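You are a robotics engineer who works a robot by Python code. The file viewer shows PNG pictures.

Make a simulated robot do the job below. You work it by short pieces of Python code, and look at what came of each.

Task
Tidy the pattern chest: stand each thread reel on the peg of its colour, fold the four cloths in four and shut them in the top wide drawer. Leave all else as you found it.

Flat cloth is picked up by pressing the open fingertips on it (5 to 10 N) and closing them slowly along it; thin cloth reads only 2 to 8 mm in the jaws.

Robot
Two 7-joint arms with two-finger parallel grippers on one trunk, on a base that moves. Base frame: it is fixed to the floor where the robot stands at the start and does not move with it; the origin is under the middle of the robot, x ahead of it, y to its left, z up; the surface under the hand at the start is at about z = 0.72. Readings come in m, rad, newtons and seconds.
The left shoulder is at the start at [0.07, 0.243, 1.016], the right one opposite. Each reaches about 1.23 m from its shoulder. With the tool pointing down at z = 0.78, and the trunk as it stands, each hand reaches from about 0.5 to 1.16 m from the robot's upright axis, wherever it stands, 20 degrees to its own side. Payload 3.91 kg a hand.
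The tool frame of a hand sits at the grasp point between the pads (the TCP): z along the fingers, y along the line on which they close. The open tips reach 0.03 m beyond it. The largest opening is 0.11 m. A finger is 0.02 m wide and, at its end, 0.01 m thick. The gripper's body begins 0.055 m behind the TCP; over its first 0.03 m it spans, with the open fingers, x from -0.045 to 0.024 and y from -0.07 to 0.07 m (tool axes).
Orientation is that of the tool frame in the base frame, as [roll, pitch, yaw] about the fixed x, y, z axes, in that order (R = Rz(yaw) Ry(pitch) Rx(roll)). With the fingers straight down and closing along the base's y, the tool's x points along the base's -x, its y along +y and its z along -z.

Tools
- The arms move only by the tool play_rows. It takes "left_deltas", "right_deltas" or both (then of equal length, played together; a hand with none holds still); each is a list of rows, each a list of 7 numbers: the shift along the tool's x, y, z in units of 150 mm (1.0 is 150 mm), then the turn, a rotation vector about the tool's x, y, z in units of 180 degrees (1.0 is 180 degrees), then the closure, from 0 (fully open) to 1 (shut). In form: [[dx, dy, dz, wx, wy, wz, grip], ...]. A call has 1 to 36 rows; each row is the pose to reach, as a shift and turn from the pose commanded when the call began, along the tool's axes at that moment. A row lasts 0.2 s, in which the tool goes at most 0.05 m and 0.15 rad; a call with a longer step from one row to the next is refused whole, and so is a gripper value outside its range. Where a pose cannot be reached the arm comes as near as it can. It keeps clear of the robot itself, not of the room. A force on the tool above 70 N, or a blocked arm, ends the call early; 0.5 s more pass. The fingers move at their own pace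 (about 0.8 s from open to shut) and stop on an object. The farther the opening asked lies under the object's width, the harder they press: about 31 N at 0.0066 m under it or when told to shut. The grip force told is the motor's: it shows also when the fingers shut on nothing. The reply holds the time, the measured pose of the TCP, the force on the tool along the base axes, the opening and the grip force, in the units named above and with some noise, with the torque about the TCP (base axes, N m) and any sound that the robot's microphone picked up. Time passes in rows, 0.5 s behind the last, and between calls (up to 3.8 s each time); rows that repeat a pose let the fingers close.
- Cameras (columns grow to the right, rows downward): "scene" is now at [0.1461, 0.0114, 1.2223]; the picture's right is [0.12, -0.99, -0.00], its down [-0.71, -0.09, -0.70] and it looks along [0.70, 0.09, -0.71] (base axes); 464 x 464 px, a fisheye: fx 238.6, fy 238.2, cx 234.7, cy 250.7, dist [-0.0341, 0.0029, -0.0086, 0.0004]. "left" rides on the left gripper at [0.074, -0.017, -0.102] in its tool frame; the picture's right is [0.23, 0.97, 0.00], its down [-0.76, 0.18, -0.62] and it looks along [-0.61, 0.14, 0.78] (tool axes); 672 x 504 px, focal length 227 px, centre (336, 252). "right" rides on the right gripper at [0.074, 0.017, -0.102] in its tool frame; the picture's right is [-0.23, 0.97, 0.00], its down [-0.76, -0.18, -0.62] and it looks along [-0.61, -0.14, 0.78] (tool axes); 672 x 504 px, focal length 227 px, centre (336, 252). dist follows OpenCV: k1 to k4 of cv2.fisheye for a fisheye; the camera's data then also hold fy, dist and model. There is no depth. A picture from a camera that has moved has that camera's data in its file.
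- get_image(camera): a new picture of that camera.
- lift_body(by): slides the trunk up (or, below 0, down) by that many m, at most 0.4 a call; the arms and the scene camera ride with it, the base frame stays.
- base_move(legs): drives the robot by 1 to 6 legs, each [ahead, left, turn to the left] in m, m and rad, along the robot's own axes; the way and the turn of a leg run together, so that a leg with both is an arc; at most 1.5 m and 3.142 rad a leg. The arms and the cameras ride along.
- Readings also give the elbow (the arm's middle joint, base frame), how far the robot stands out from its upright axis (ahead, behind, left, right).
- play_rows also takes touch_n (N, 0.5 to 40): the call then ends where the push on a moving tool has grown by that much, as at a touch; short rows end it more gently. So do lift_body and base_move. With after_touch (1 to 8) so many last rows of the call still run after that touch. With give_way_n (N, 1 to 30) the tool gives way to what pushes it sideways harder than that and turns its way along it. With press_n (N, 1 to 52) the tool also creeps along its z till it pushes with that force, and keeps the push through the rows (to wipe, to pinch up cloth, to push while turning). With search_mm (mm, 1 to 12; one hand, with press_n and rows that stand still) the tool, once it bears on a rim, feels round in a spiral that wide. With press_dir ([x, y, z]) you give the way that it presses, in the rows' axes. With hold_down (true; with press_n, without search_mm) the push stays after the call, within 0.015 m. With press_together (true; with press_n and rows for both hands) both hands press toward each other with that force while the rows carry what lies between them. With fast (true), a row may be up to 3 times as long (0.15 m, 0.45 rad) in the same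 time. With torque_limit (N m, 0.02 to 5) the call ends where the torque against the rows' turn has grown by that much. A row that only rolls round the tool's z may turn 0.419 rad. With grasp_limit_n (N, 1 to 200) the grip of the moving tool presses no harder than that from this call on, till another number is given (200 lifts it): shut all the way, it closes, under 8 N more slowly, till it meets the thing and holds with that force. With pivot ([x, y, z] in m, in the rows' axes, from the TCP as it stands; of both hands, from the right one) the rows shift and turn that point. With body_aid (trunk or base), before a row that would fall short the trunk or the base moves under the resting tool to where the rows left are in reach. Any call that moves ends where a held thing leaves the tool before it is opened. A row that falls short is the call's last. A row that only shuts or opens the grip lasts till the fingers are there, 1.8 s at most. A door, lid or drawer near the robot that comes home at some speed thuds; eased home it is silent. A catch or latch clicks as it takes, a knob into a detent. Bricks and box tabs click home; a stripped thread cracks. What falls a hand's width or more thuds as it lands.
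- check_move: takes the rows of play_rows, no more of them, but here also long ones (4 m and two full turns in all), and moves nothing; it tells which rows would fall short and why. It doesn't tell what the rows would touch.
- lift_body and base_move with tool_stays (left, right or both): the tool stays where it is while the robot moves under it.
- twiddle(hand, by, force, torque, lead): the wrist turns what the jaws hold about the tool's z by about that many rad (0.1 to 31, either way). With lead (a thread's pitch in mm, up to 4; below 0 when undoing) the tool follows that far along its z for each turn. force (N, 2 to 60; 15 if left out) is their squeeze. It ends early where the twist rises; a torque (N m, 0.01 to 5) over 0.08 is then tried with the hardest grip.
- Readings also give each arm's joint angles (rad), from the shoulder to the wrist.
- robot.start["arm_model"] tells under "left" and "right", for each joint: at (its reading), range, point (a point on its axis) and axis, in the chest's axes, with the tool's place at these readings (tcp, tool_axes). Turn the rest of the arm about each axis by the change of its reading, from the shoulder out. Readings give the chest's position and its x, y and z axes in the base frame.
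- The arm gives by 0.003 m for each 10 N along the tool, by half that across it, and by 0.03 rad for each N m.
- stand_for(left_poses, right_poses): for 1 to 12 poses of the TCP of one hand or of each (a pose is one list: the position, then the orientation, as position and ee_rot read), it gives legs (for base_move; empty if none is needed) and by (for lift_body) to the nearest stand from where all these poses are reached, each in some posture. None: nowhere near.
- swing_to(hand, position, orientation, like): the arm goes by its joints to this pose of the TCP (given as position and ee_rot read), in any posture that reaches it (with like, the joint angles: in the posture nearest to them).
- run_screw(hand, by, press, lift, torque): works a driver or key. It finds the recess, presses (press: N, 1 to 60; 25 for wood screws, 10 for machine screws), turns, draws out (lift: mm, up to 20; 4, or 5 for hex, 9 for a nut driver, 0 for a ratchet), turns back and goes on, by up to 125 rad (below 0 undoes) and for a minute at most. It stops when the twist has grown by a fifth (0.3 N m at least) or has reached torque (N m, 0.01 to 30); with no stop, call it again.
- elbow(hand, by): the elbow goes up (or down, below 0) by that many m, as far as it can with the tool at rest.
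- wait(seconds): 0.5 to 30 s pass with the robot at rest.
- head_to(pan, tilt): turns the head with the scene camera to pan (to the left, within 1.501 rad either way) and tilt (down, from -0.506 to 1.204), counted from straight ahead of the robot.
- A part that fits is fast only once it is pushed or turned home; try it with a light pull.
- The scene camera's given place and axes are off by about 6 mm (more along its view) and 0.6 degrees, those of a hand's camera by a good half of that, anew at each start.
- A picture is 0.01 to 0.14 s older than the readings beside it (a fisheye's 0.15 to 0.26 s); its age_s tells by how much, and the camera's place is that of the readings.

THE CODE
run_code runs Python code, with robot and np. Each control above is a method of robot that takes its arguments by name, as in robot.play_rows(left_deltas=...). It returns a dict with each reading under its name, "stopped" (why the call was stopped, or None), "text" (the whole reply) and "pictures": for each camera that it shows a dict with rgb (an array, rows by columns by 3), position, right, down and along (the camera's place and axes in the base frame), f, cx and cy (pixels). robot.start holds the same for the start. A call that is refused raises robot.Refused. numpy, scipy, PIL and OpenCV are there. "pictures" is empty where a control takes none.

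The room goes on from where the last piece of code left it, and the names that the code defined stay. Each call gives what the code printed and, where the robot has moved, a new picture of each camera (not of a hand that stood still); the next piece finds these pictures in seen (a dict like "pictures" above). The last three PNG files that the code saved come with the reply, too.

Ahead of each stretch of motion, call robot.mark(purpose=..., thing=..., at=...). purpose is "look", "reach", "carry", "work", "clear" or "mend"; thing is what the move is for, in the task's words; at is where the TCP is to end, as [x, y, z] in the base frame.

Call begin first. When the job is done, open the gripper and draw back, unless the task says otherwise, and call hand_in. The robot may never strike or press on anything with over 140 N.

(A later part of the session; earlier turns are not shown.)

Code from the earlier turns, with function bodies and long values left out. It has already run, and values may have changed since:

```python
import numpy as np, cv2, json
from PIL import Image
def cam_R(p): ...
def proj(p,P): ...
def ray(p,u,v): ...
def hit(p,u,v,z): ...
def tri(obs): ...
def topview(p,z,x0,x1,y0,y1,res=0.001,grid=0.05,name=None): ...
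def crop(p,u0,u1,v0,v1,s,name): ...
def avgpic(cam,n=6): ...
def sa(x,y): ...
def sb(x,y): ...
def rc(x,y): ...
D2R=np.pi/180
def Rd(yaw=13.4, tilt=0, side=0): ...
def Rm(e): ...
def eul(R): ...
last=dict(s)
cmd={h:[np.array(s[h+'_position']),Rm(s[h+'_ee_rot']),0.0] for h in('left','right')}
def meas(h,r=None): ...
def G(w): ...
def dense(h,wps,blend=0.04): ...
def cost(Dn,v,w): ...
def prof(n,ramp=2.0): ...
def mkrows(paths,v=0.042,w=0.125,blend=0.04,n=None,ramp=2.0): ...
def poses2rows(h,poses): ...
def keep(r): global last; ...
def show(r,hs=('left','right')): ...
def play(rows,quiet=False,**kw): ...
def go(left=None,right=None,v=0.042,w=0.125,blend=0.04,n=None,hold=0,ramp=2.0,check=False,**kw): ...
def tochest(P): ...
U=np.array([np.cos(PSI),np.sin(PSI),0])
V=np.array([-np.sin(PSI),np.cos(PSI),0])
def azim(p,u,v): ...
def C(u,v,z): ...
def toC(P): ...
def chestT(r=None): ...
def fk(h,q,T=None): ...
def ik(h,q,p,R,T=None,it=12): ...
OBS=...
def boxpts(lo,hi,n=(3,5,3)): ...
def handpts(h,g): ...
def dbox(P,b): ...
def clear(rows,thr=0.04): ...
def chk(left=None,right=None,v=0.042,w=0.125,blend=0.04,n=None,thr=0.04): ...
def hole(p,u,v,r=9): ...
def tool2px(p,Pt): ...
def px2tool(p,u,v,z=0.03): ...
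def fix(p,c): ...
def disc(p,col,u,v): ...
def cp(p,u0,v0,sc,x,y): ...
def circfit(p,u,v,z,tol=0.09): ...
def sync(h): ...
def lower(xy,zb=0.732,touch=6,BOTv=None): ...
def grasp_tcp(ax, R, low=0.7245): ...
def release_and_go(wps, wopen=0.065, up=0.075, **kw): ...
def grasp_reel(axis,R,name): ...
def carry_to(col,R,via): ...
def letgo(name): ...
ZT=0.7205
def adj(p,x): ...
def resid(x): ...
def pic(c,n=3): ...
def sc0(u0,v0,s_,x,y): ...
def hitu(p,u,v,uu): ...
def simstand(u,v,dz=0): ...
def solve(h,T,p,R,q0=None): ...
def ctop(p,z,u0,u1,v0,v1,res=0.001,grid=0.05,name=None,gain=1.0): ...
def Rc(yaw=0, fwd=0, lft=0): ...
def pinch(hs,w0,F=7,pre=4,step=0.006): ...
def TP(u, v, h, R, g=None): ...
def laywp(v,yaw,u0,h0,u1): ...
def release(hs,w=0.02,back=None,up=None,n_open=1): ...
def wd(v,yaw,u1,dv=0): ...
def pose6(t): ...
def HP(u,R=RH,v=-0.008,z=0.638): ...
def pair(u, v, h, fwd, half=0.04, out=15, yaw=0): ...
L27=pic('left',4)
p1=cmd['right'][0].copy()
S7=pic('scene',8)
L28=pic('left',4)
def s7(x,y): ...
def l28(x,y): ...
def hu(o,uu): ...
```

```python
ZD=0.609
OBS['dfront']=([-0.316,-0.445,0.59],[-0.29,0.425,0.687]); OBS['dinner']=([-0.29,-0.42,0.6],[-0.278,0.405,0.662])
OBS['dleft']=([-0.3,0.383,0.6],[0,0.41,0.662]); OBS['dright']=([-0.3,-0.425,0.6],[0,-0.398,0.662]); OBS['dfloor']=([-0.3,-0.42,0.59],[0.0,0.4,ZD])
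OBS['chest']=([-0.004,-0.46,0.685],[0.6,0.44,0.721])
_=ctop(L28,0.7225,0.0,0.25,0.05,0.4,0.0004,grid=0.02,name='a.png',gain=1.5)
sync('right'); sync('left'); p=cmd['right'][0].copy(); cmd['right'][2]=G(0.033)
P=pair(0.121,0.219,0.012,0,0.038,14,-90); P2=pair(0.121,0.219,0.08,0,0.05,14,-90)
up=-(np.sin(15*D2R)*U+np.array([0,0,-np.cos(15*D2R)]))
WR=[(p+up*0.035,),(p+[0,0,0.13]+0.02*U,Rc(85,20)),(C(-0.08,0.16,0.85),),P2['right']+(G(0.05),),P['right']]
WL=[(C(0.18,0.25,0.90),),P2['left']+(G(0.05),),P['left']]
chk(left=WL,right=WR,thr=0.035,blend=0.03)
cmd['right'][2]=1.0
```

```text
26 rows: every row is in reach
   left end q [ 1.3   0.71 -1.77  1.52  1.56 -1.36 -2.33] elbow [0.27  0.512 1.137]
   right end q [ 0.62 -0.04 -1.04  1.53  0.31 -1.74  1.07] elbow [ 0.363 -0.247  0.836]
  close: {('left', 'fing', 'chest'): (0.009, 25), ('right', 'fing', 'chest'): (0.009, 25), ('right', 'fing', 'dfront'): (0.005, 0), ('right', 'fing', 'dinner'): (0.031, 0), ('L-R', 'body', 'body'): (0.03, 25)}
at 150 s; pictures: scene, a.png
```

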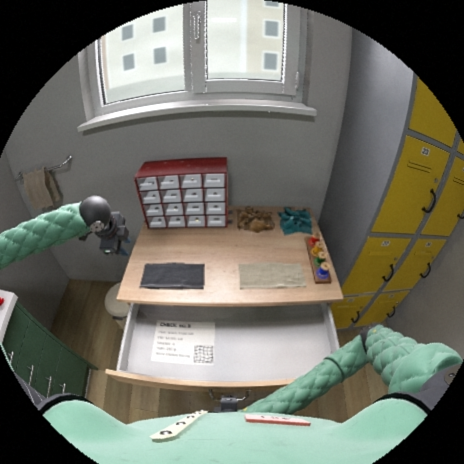

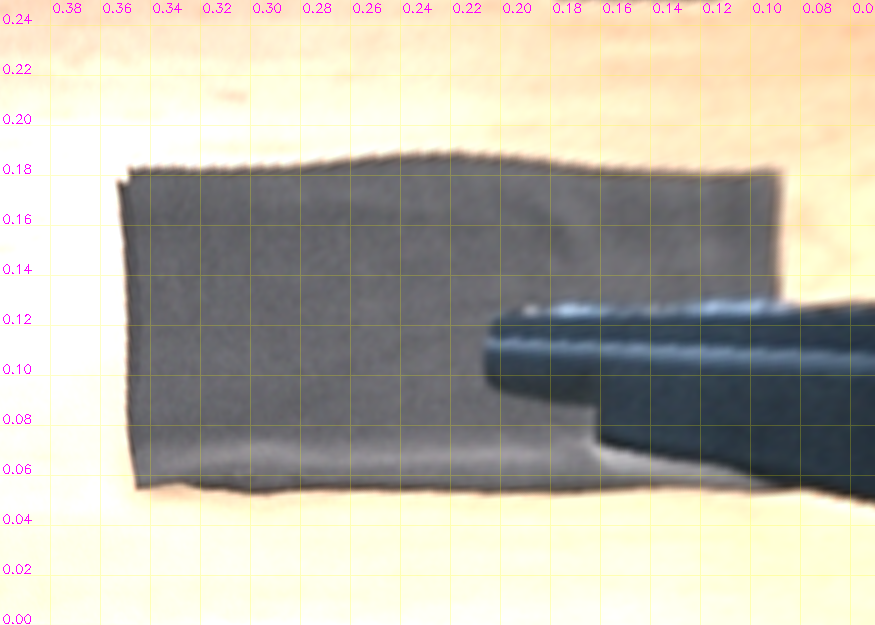

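```python
robot.mark(purpose="clear",thing="top wide drawer's handle",at=(p+[0,0,0.13]).round(3).tolist())
# the commanded pose lies 7 mm ahead of the hand: take that pull off while opening
cmd['right'][0]=p1-0.105*U+0.002*V
pm=meas('right')[0]
r=play({'right':poses2rows('right',[(pm,cmd['right'][1],1.0),(pm,cmd['right'][1],G(0.032))])})
sync('right'); p=cmd['right'][0].copy()
P=pair(0.117,0.219,0.012,0,0.037,15,-90); P2=pair(0.117,0.219,0.08,0,0.05,15,-90)
WR=[(p+up*0.035,),(p+[0,0,0.13]+0.02*U,Rc(85,20)),(C(-0.08,0.16,0.85),),P2['right']+(G(0.05),),P['right']]
WL=[(C(0.18,0.25,0.90),),P2['left']+(G(0.05),),P['left']]
robot.mark(purpose="reach",thing="dark cloth, for the second fold",at=P['left'][0].round(4).tolist())
rows=mkrows({'left':WL,'right':[*WR[:-1]]},blend=0.03)
# stop 5 cm over the strip so that any drift of the long path is taken out before the tips come down
Pq=pair(0.117,0.219,0.05,0,0.045,15,-90)
r=go(left=WL[:1]+[Pq['left']+(G(0.05),)],right=WR[:3]+[Pq['right']+(G(0.05),)],blend=0.03,ramp=3)
L29=pic('left'); R29=pic('right')
a=ctop(L29,0.7235,0.0,0.25,0.05,0.4,0.0005,grid=0.02,gain=1.5); b=ctop(R29,0.7235,0.0,0.25,0.05,0.4,0.0005,grid=0.02,gain=1.5)
Image.fromarray(np.hstack([a,b])).save('a.png'); print(last['right_elbow'],last['left_elbow'])
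```

```text
t 151.5 stopped: None
  right [ 0.161  -0.0865  0.6509] err [ 0.8 -2.3 -0.4] rot err [-0.35  0.74  1.03] F [0.2, -0.3, -0.6] open 0.0318 gf 0.1
  > right joints allow a turn about the tool's z of: [3.665, -4.014]
  > stops so far: 1, the hardest at 94 N
t 157.8 stopped: None
  left [0.6213 0.2577 0.7991] err [-1.1 -0.7 -0.4] rot err [-0.01  0.42  0.1 ] F [-0.2, -0.5, 0.6] open 0.049 gf 0.0
  right [0.5214 0.2333 0.7994] err [ 1.7 -0.6 -0.1] rot err [-0.3  -0.08 -0.16] F [0.0, -0.5, -0.4] open 0.0509 gf 0.1
  > left joints allow a turn about the tool's z of: [0.524, -5.236]
  > right joints allow a turn about the tool's z of: [0.873, -4.712]
  > stops so far: 1, the hardest at 94 N
[0.368, -0.249, 0.838] [0.264, 0.52, 1.156]
at 158 s; pictures: scene, right, left, a.png
```

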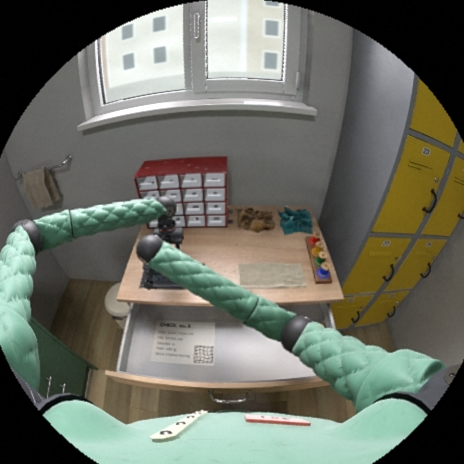

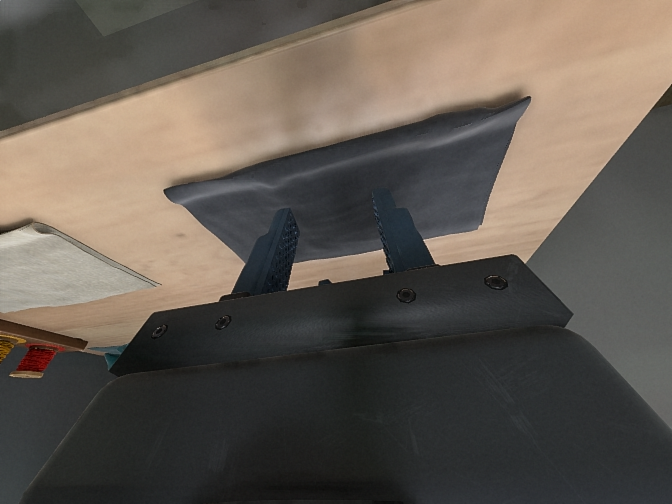

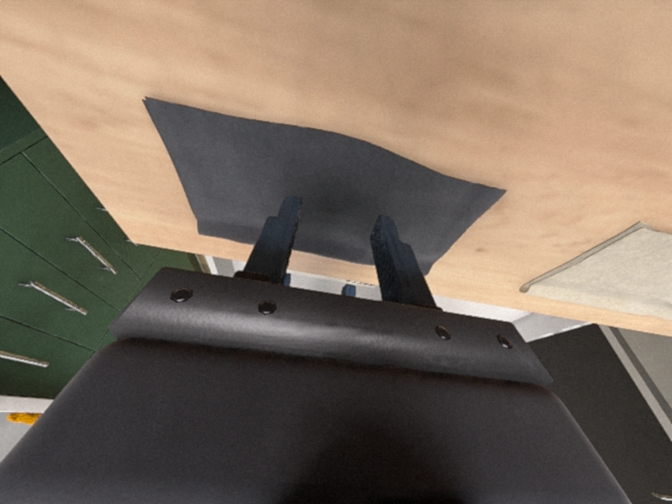

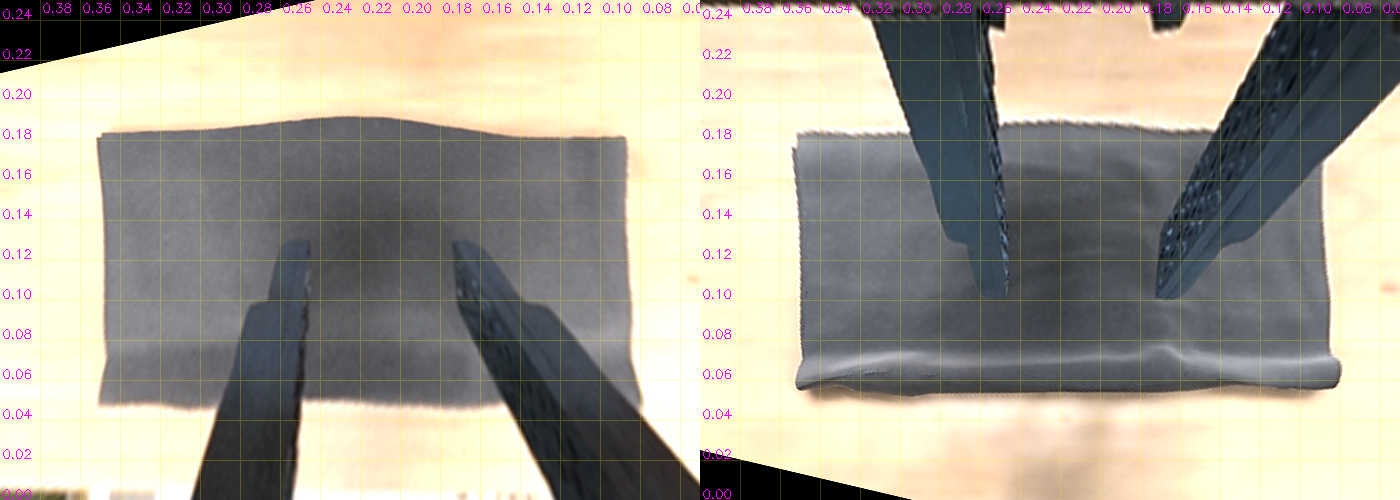

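```python
sync('left'); sync('right')
P=pair(0.117,0.219,0.009,0,0.037,15,-90)
go(left=[P['left']],right=[P['right']],v=0.015)
def pinch(hs,w0,F=7,pre=3,step=0.006,vertical=True):
    ws=list(np.arange(w0-step,0.0125,-step))+[0.0]
    gs=[cmd[hs[0]][2]]*pre+[G(w) for w in ws]+[1.0]*2
    rows={h:np.array([np.r_[np.zeros(6),g] for g in gs]) for h in hs}
    d=np.mean([cmd[h][1].T@np.array([0,0,-1.]) for h in hs],0); kw={}
    if d[2]<0.995: kw['press_dir']=(d/np.linalg.norm(d)).round(4).tolist()
    return play(rows,press_n=F,**kw)
robot.mark(purpose="work",thing="dark cloth: pinch up both layers",at=P['left'][0].round(4).tolist())
r=pinch(['left','right'],0.05,F=8)
def jawpics(g=0.6):
    global LJ,RJ
    LJ=pic('left'); RJ=pic('right')
    ims=[]
    for p,b in((LJ,(270,420,110,270)),(RJ,(255,405,105,265))):
        im=(255*(p['rgb'][b[2]:b[3],b[0]:b[1]]/255.)**g).astype(np.uint8); ims.append(cv2.resize(im,None,fx=5,fy=5,interpolation=cv2.INTER_CUBIC))
    Image.fromarray(np.hstack(ims)).save('jaws.png')
jawpics()
```

```text
t 159.3 stopped: None
  left [0.6153 0.2569 0.7581] err [ 0.7  0.4 -0.4] rot err [ 0.11 -0.08  0.1 ] F [0.0, 0.0, -0.1] open 0.049 gf 0.0
  right [0.5269 0.236  0.759 ] err [-0.6  0.2  0.5] rot err [ 0.17  0.15 -0.13] F [-0.1, -0.7, -0.6] open 0.0509 gf 0.1
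  > left joints allow a turn about the tool's z of: [0.524, -5.236]
  > right joints allow a turn about the tool's z of: [0.873, -4.712]
  > stops so far: 1, the hardest at 94 N
t 166.8 stopped: None
  left [0.6157 0.2561 0.7535] err [0. 0. 0.] rot err [-0.28 -0.17 -0.02] F [-0.8, -1.7, 7.9] open 0.0078 gf 15.4
  right [0.5268 0.2366 0.7537] err [0. 0. 0.] rot err [ 0.22 -0.08 -0.13] F [0.7, 0.4, 8.2] open 0.0085 gf 15.0
  > left joints allow a turn about the tool's z of: [0.524, -5.236]
  > right joints allow a turn about the tool's z of: [0.873, -4.712]
  > stops so far: 1, the hardest at 94 N
at 167 s; pictures: scene, right, left, jaws.png
```

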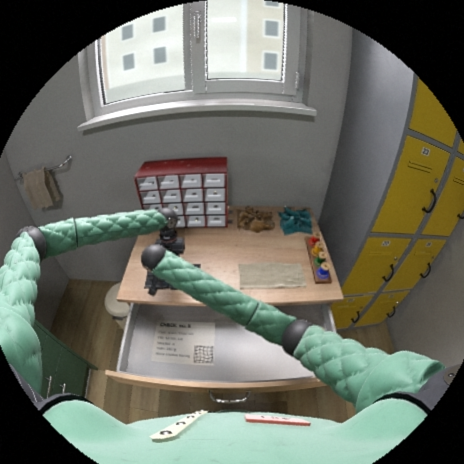

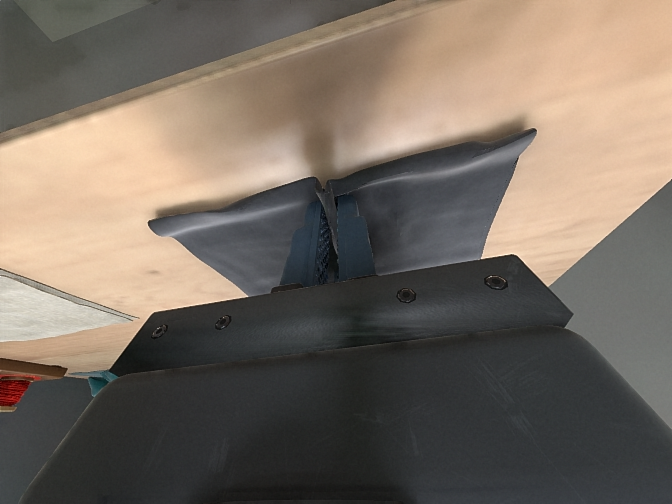

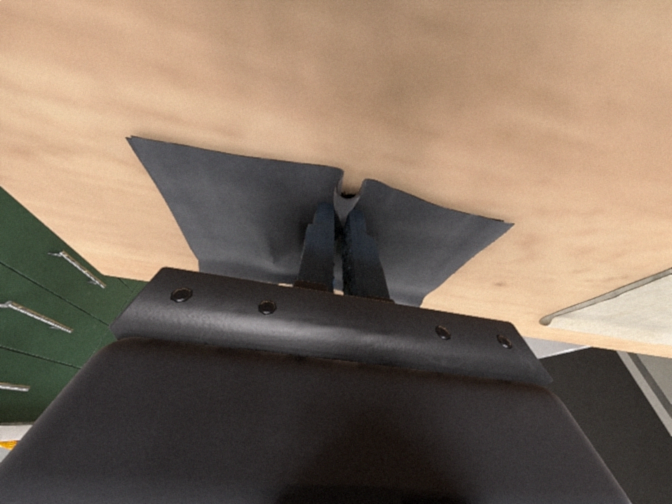

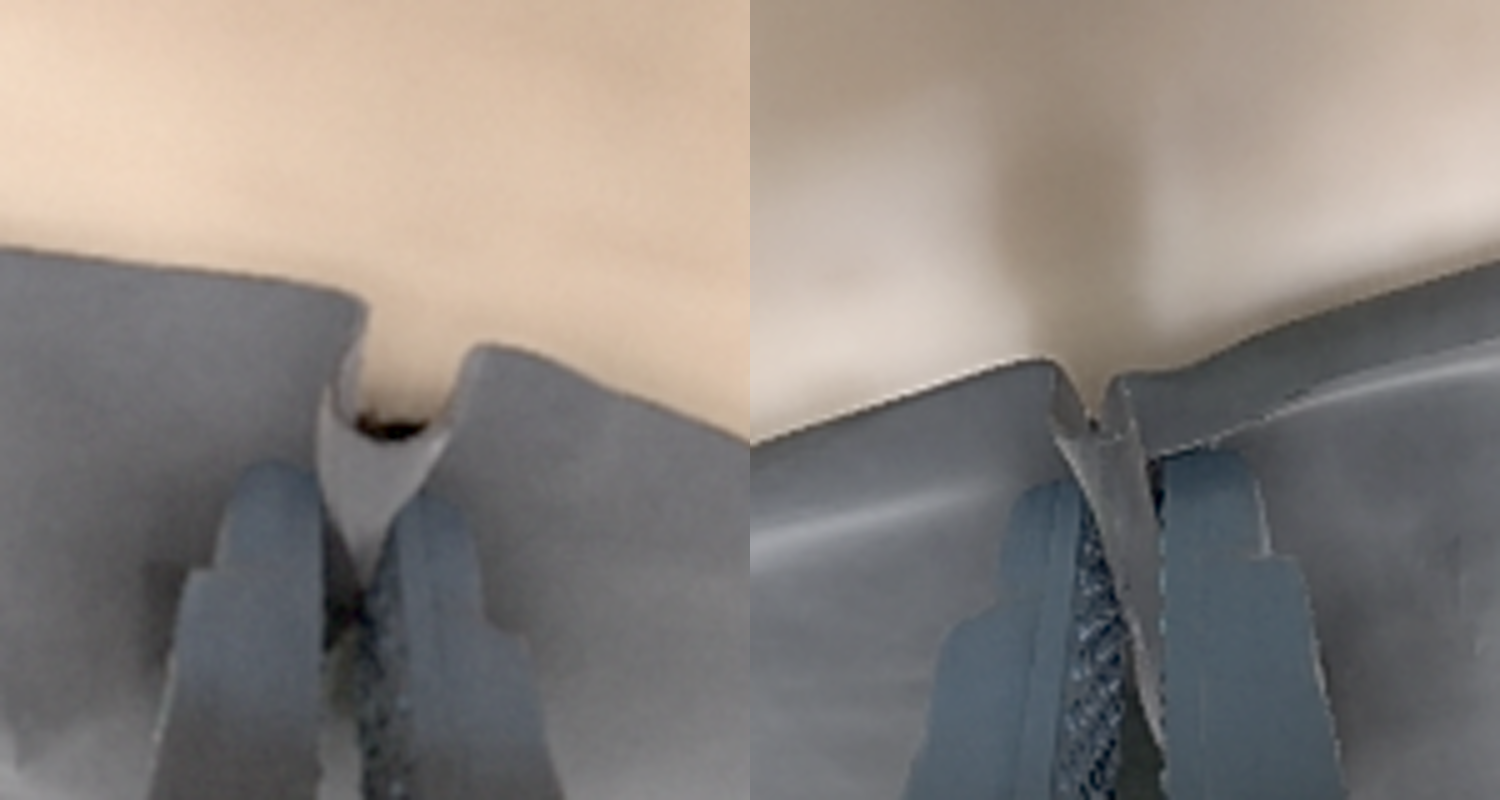

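```python
sync('left'); sync('right')
def pairs(lst,half=0.037,out=15):
    Ps=[pair(u,v,h,f,half,out,y) for u,v,h,f,y in lst]
    return dict(left=[p['left'] for p in Ps],right=[p['right'] for p in Ps])
robot.mark(purpose="work",thing="dark cloth: fold in four",at=pair(0.117,0.219,0.135,0,0.037,15,-90)['left'][0].round(4).tolist())
r=go(**pairs([(0.117,0.219,0.135,0,-90)]),v=0.018)
jawpics()
HD=ZD-ZT
vc=0.24
carry=[(0.117+(-0.045-0.117)*t,0.219+(vc-0.219)*t,0.135,0,-90*(1-t)) for t in np.linspace(0,1,9)[1:]]
def laydr(vc,u0=-0.045,u1=-0.165,L=0.108,tilt=28):
    return [(u0,vc,HD+L+0.012,0,0),(u0-0.018,vc,HD+L-0.004,2,0),((u0+u1)/2-0.008,vc,HD+L*0.5,tilt*0.5,0),(u1+0.012,vc,HD+0.019,tilt-2,0),(u1,vc,HD+0.016,tilt,0)]
chk(**pairs(carry+laydr(vc)),blend=0.02,thr=0.035)
```

```text
t 169.1 stopped: None
  left [0.6138 0.2571 0.8822] err [-0.8  0.6 -2.3] rot err [ 0.33 -0.03  0.04] F [0.0, -0.1, 0.5] open 0.0074 gf 14.8
  right [0.5276 0.2348 0.8814] err [ 0.1 -1.  -3.1] rot err [ 0.09  0.01 -0.05] F [0.0, -0.5, -0.5] open 0.007 gf 10.8
  > left joints allow a turn about the tool's z of: [0.698, -5.236]
  > right joints allow a turn about the tool's z of: [0.873, -4.712]
  > stops so far: 1, the hardest at 94 N
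22 rows: every row is in reach
   left end q [ 0.7   1.25 -1.76  2.22  0.02 -0.71  0.05] elbow [-0.048  0.618  1.096]
   right end q [ 0.55  0.24 -1.59  1.91  0.05 -1.41  0.02] elbow [ 0.346 -0.397  0.805]
  close: {('left', 'body', 'dfront'): (0.012, 21), ('left', 'body', 'dinner'): (0.013, 21), ('left', 'body', 'dleft'): (0.019, 21), ('left', 'fing', 'dfloor'): (0.008, 21), ('right', 'body', 'dfront'): (0.012, 21), ('right', 'body', 'dinner'): (0.013, 21), ('right', 'fing', 'dfloor'): (0.008, 21), ('L-R', 'body', 'body'): (0.031, 12)}
at 171 s; pictures: scene, right, left, jaws.png
```

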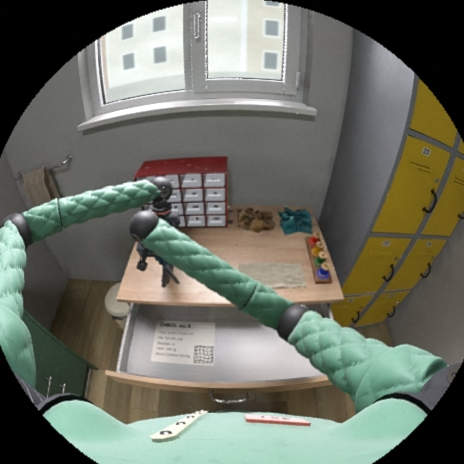

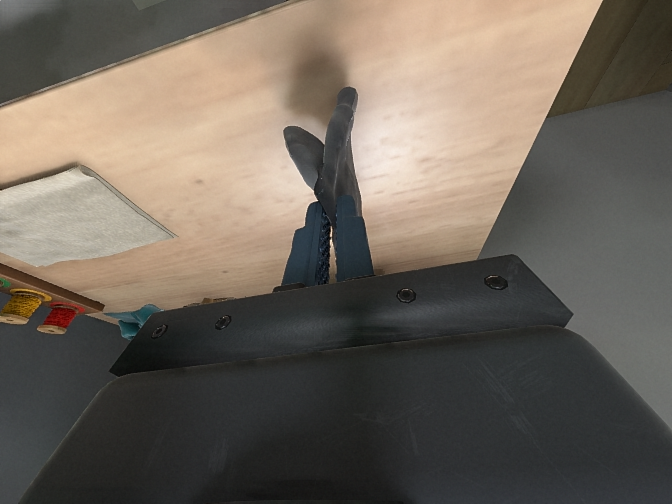

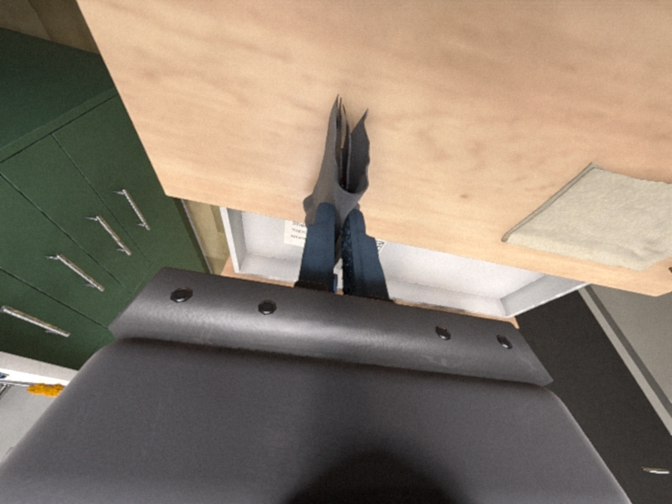

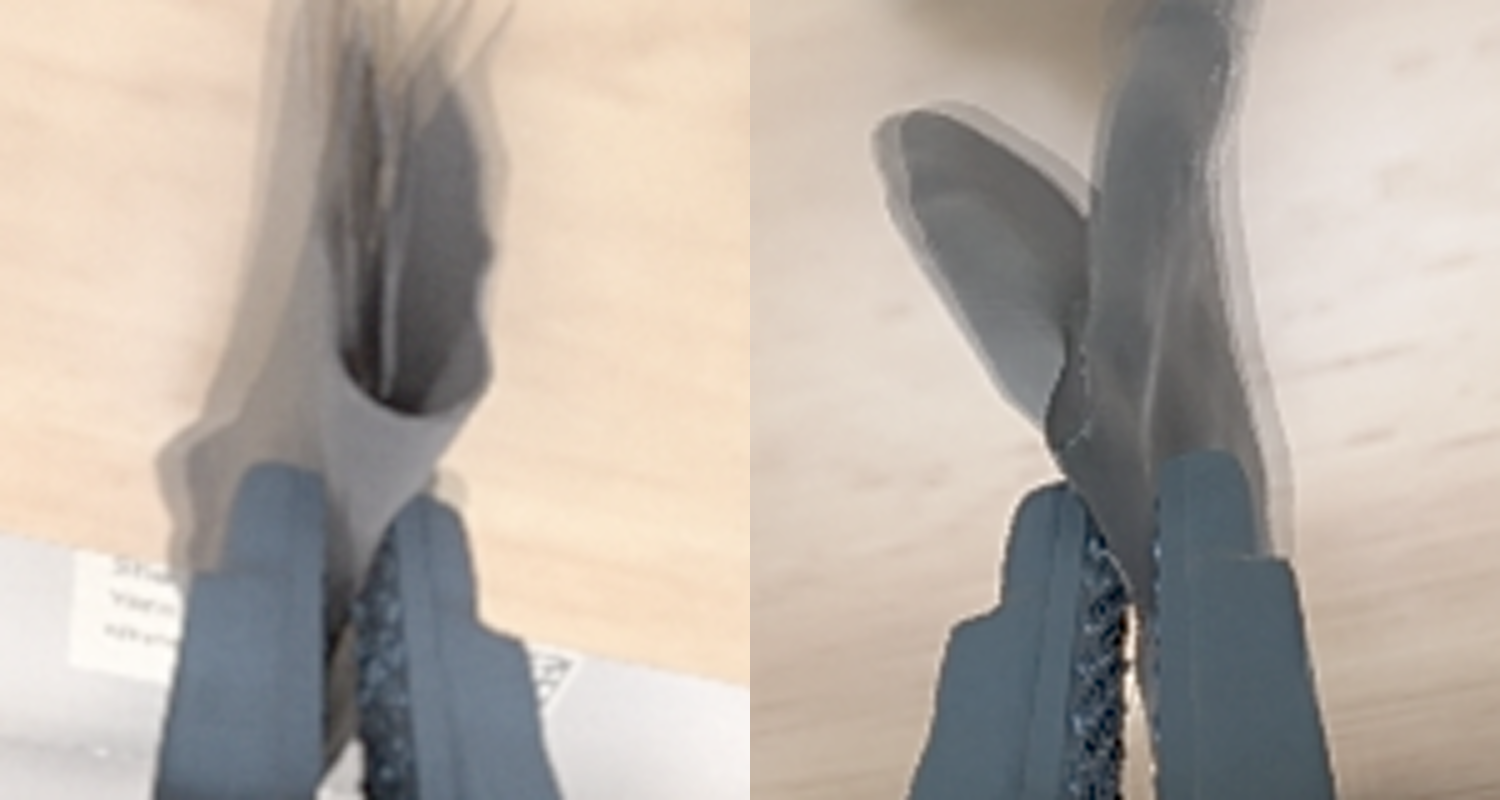

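```python
sync('left'); sync('right')
def carrywp(u0,v0,vc,y0,h=0.135,u1=-0.03):
    return [(u0+(u1-u0)*t,v0+(vc-v0)*t,h,0,y0*(1-t)) for t in np.linspace(0,1,9)[1:]]
def laydr(vc,u0=-0.03,u1=-0.18,L=0.108,tilt=18):
    return [(u0,vc,HD+L+0.022,0,0),(u0-0.022,vc,HD+L-0.004,1,0),((u0+u1)/2-0.008,vc,HD+L*0.48,tilt*0.5,0),(u1+0.025,vc,HD+0.019,tilt-2,0),(u1,vc,HD+0.015,tilt,0)]
robot.mark(purpose="carry",thing="dark cloth into the top wide drawer",at=pair(-0.18,vc,HD+0.015,18,0.037,15,0)['left'][0].round(4).tolist())
r=go(**pairs(carrywp(0.117,0.219,vc,-90)),w=0.11,blend=0.02,ramp=3)
chk(**pairs(laydr(vc)),blend=0.02,thr=0.035)
S8=pic('scene',3); crop(S8,90,250,230,390,6,'a.png')
```

```text
t 175.2 stopped: None
  left [0.4131 0.2765 0.884 ] err [ 0.3  0.4 -0.5] rot err [-0.38 -0.18 -0.24] F [0.5, -1.2, 0.3] open 0.004 gf 3.4
  right [0.4346 0.1891 0.8844] err [ 1.   0.1 -0.1] rot err [-0.15  0.17  0.28] F [0.4, 0.4, -0.1] open 0.003 gf 30.3
  > left joints allow a turn about the tool's z of: [2.269, -3.665]
  > right joints allow a turn about the tool's z of: [3.491, -3.142]
  > stops so far: 1, the hardest at 94 N
10 rows: every row is in reach
   left end q [ 0.79  1.24 -1.81  2.22  0.34 -0.71 -0.12] elbow [-0.037  0.621  1.106]
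   right end q [ 0.53  0.24 -1.53  1.91  0.24 -1.42 -0.02] elbow [ 0.34  -0.398  0.803]
  close: {('left', 'body', 'dfront'): (0.015, 9), ('left', 'body', 'dinner'): (0.015, 9), ('left', 'body', 'dleft'): (0.03, 9), ('left', 'fing', 'chest'): (0.023, 3), ('left', 'fing', 'dfloor'): (0.009, 9), ('right', 'body', 'dfront'): (0.015, 9), ('right', 'body', 'dinner'): (0.015, 9), ('right', 'fing', 'chest'): (0.023, 3), ('right', 'fing', 'dfloor'): (0.009, 9), ('L-R', 'body', 'body'): (0.031, 0)}
at 176 s; pictures: scene, right, left, a.png
```

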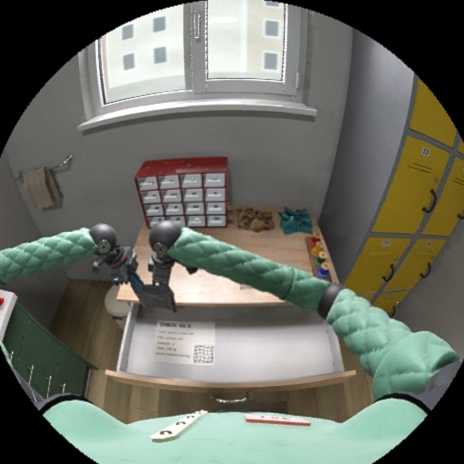

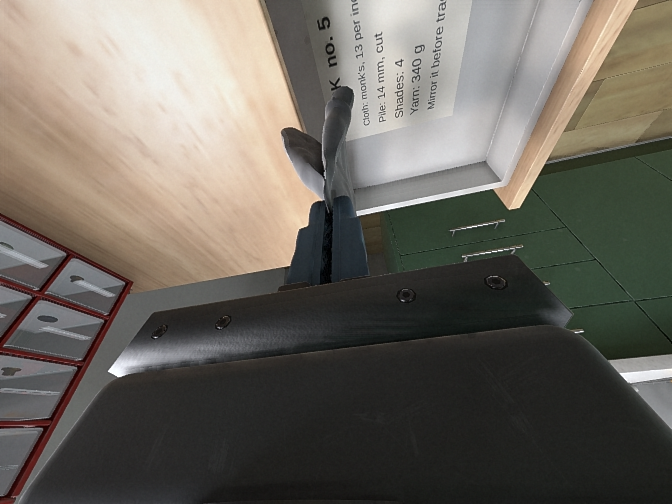

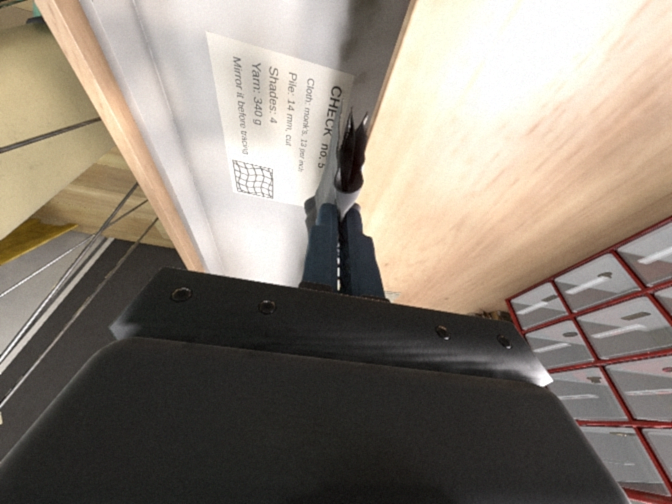

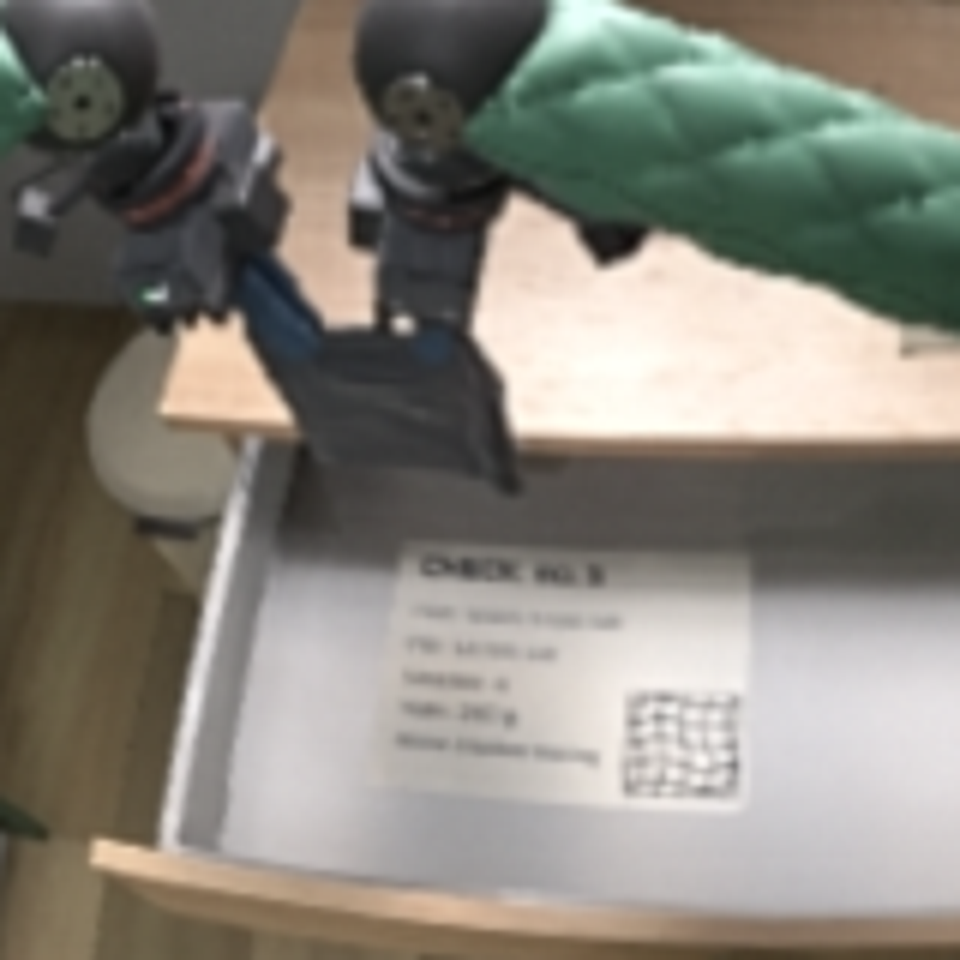

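```python
sync('left'); sync('right')
r=go(**pairs([(-0.045,vc,0.105,0,0)]+laydr(vc)),v=0.02,w=0.07,blend=0.02)
jawpics()
```

```text
t 180.0 stopped: None
  left [0.2575 0.2398 0.6524] err [-0.7  0.6  0.8] rot err [0.02 0.11 0.03] F [0.7, 0.2, 0.4] open 0.004 gf 3.9
  right [0.2784 0.153  0.6518] err [-0.5  0.9  0.2] rot err [-0.   -0.12 -0.07] F [0.1, -0.1, 0.1] open 0.003 gf 30.8
  > left joints allow a turn about the tool's z of: [3.316, -4.712]
  > right joints allow a turn about the tool's z of: [2.443, -4.189]
  > stops so far: 1, the hardest at 94 N
at 180 s; pictures: scene, right, left, jaws.png
```

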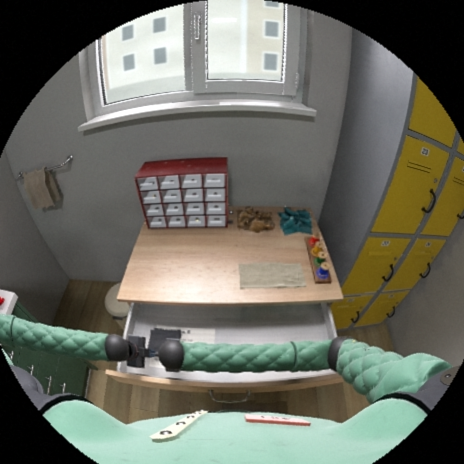

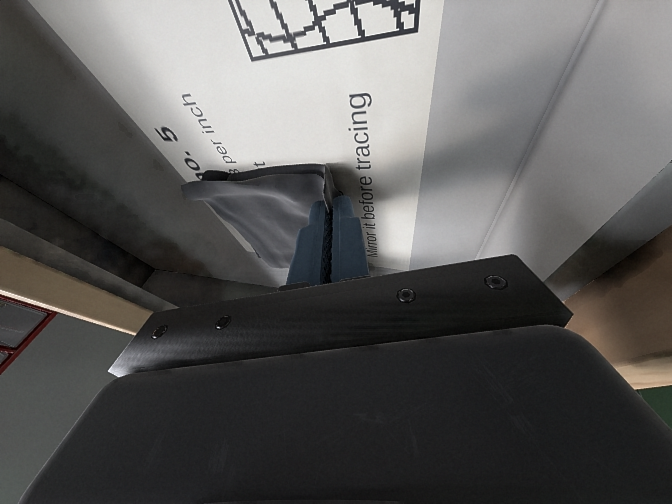

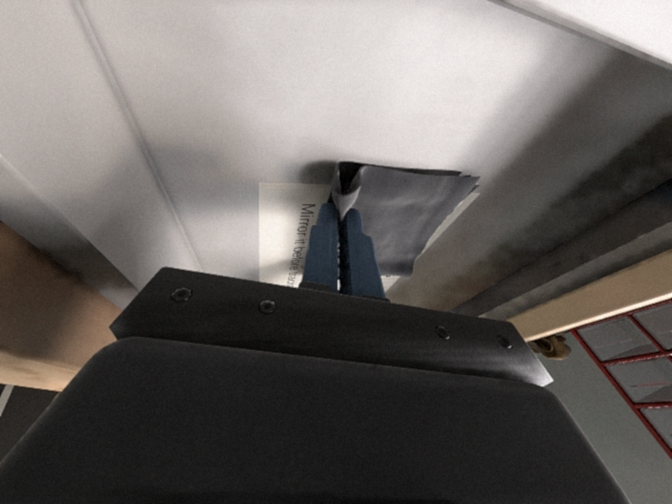

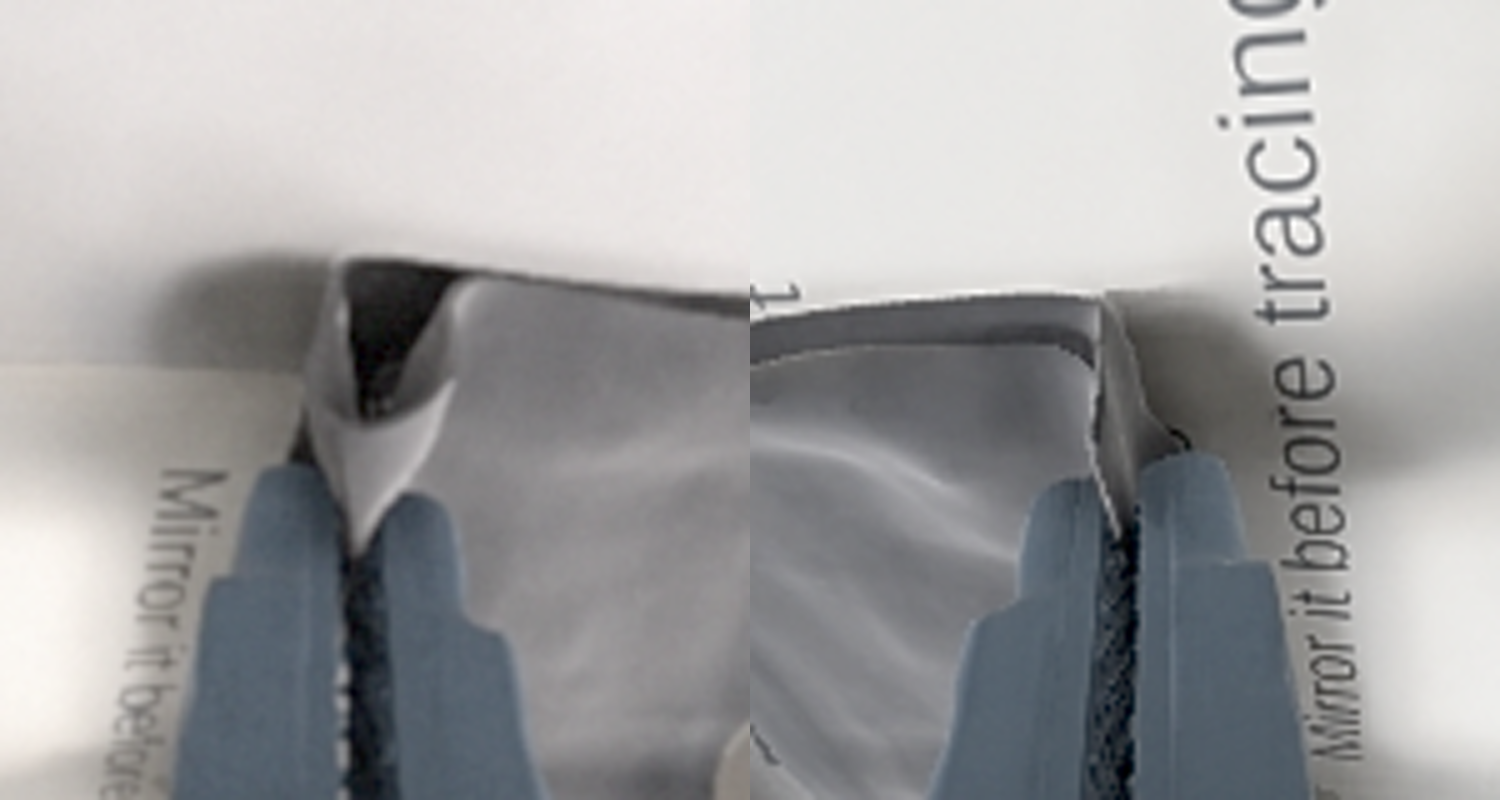

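```python
def leave_drawer(vc,name,u1=-0.18):
    robot.mark(purpose="clear",thing=name,at=pair(u1-0.02,vc,-0.01,8,0.05,15,0)['left'][0].round(3).tolist())
    release(['left','right'],0.022)
    W=pairs([(u1-0.012,vc,HD+0.028,15,0),(u1-0.03,vc,HD+0.05,10,0)]); e=pair(u1-0.01,vc,0.0,5,0.05,12,0)
    for h in W: W[h].append(e[h]+(G(0.045),))
    clear(mkrows(W,blend=0.015),0.02)
    return go(**W,v=0.02,blend=0.015)
r=leave_drawer(vc,'dark cloth')
L30=pic('left'); R30=pic('right')
a=ctop(L30,ZD+0.006,-0.3,0.0,0.1,0.4,0.0005,grid=0.02,gain=1.3); b=ctop(R30,ZD+0.006,-0.3,0.0,0.1,0.4,0.0005,grid=0.02,gain=1.3)
Image.fromarray(np.hstack([a,b])).save('a.png')
```

```text
left end q [ 0.99  1.33 -1.8   2.35  0.86 -0.92 -0.38] elbow [-0.051  0.633  1.162]
   right end q [ 0.58  0.21 -1.39  2.03  0.56 -1.66 -0.03] elbow [ 0.361 -0.381  0.818]
  close: {('left', 'body', 'dfront'): (0.013, 0), ('left', 'fing', 'dfloor'): (0.013, 0), ('right', 'body', 'dfront'): (0.014, 0), ('right', 'fing', 'dfloor'): (0.013, 0)}
t 182.8 stopped: None
  left [0.252  0.2494 0.7493] err [-0.  -0.1 -0.4] rot err [0.03 0.04 0.16] F [0.2, -0.1, 0.3] open 0.0438 gf 0.2
  right [0.2781 0.1392 0.7503] err [ 0.  -0.9  0.6] rot err [-0.    0.09  0.04] F [0.0, -0.7, 0.1] open 0.0461 gf 0.1
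  > left joints allow a turn about the tool's z of: [2.793, -3.491]
  > right joints allow a turn about the tool's z of: [2.443, -4.189]
  > stops so far: 1, the hardest at 94 N
at 183 s; pictures: scene, right, left, a.png
```

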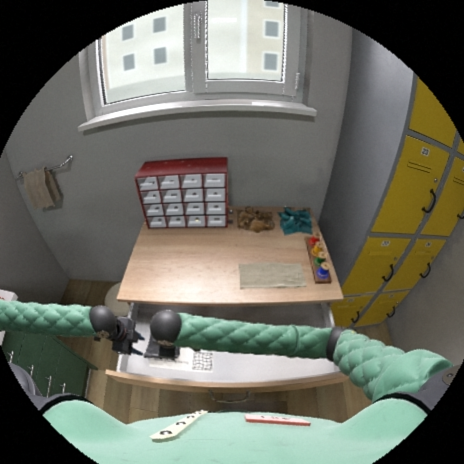

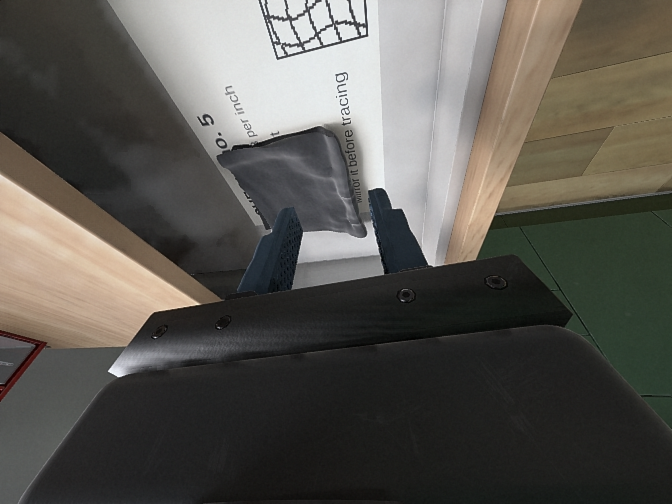

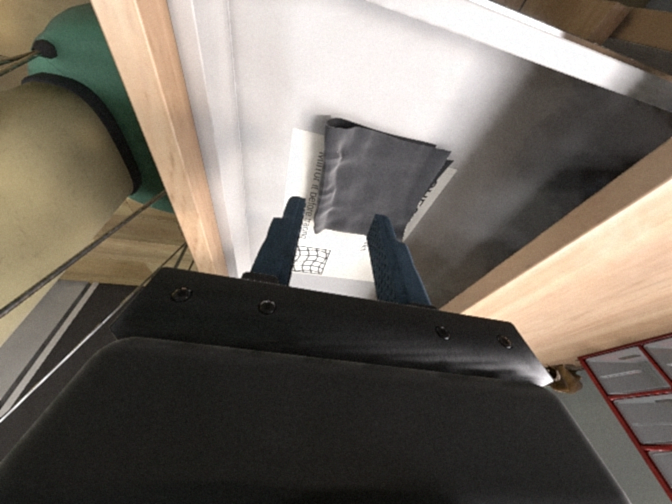

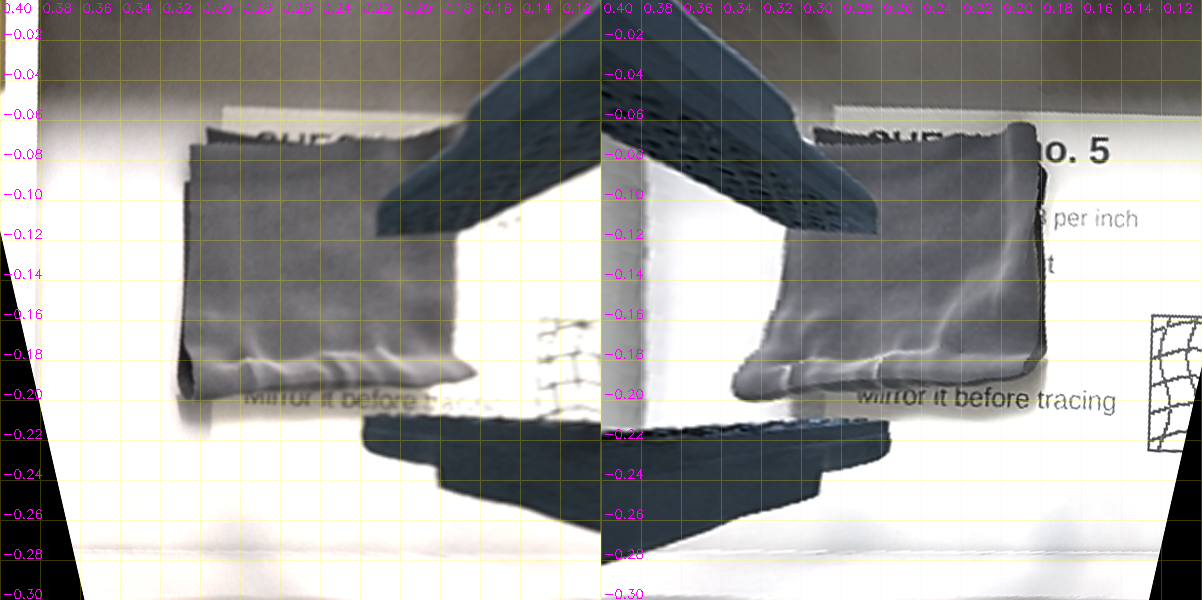

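```python
print('sheet near-left',toC(hit(L30,293,127,ZD)).round(3),'was [-0.205 0.290]; far-left',toC(hit(L30,457,169,ZD)).round(3),'was [-0.026 0.289]')
a=ctop(R30,ZD,-0.3,0.0,0.0,0.4,0.0005,grid=0.02,name='a.png')
_=ctop(pic('scene',6),0.7225,0.0,0.6,-0.46,0.1,0.0006,grid=0.02,name='b.png')
```

```text
sheet near-left [-0.228  0.293  0.609] was [-0.205 0.290]; far-left [-0.049  0.286  0.609] was [-0.026 0.289]
at 183 s; pictures: a.png, b.png
```

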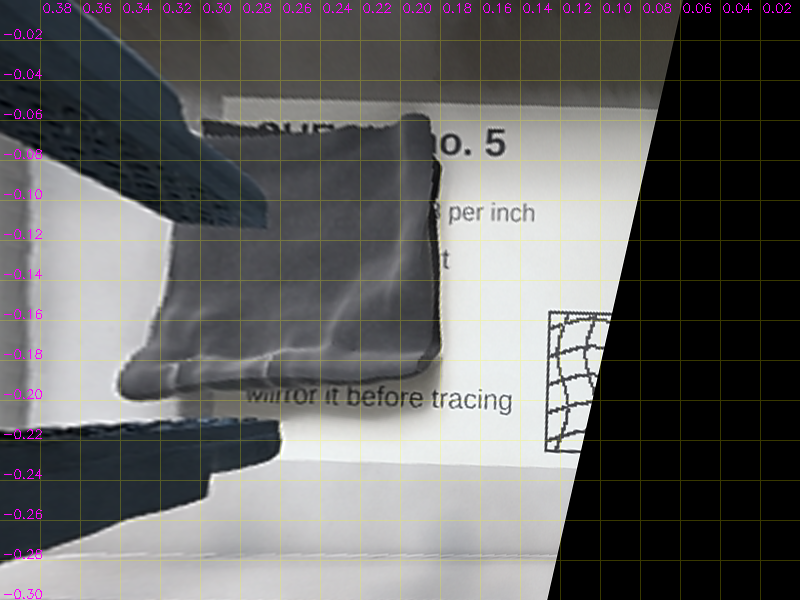

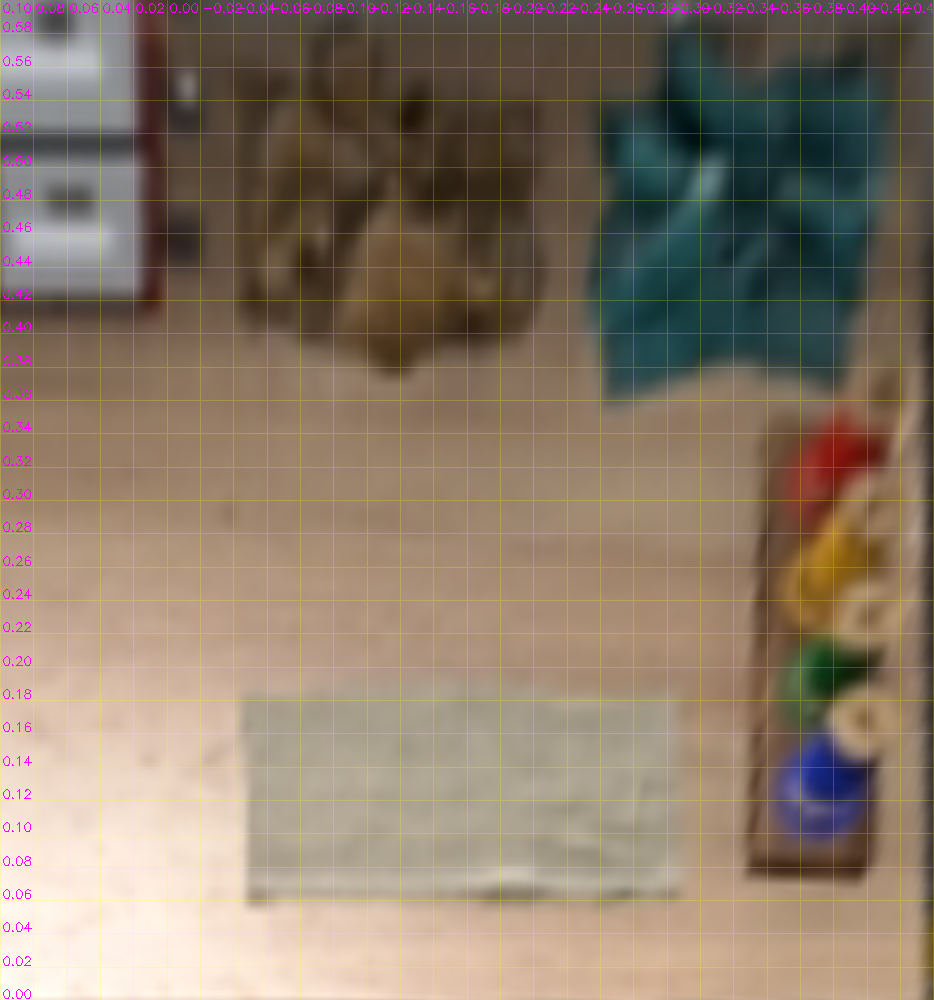

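```python
sync('left'); sync('right')
Pq=pair(0.119,-0.179,0.05,0,0.045,15,90); P=pair(0.119,-0.179,0.009,0,0.037,15,90)
def mids(t,u0,v0,u1,v1,y1,h): return pair(u0+(u1-u0)*t,v0+(v1-v0)*t,h,0,0.07,12,y1*t)
Ms=[mids(t,-0.19,0.24,0.119,-0.179,90,h) for t,h in((0.12,0.07),(0.5,0.1),(0.85,0.09))]
WL=[m['left'] for m in Ms]+[Pq['left']+(G(0.05),)]; WR=[m['right'] for m in Ms]+[Pq['right']+(G(0.05),)]
chk(left=WL+[P['left']],right=WR+[P['right']],thr=0.05,blend=0.06)
vc=-0.315
W=pairs([(0.119,-0.179,0.135,0,90),(0.04,-0.25,0.135,0,45),(-0.03,vc,0.135,0,0)]+laydr(vc))
rows=mkrows({'left':WL+W['left'],'right':WR+W['right']},v=0.2,w=0.5,blend=0.02,n=36)
print(robot.check_move(left_deltas=rows['left'].tolist(),right_deltas=rows['right'].tolist())['text']); clear(rows,0.04)
```

```text
17 rows: every row is in reach
   left end q [ 1.    0.23 -1.51  1.66  0.75 -1.51  1.43] elbow [0.358 0.288 0.972]
   right end q [ 0.99  0.59 -1.31  1.49  1.31 -1.63 -2.28] elbow [ 0.501 -0.543  1.015]
  close: {('left', 'fing', 'chest'): (0.006, 16), ('right', 'fing', 'chest'): (0.006, 16), ('L-R', 'body', 'body'): (0.031, 6), ('L-R', 'body', 'fore'): (0.034, 16), ('L-R', 'wrist', 'fore'): (0.043, 16), ('L-R', 'fore', 'fore'): (0.04, 16)}
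every row is in reach
   left end q [ 0.93  0.11 -1.92  1.85  0.44 -1.28  0.4 ] elbow [0.35  0.223 0.929]
   right end q [ 0.24  1.28 -1.19  2.19  0.5  -0.71 -0.42] elbow [ 0.225 -0.853  1.086]
  close: {('left', 'body', 'dfront'): (0.015, 35), ('left', 'body', 'dinner'): (0.015, 35), ('left', 'fing', 'chest'): (0.011, 30), ('left', 'fing', 'dfloor'): (0.001, 35), ('right', 'body', 'dfront'): (0.015, 35), ('right', 'body', 'dinner'): (0.015, 35), ('right', 'body', 'dright'): (0.013, 35), ('right', 'fing', 'chest'): (0.012, 30), ('right', 'fing', 'dright'): (0.021, 35), ('right', 'fing', 'dfloor'): (0.001, 35), ('L-R', 'body', 'body'): (0.024, 25), ('L-R', 'body', 'fore'): (0.024, 15)}
at 183 s; pictures: scene
```

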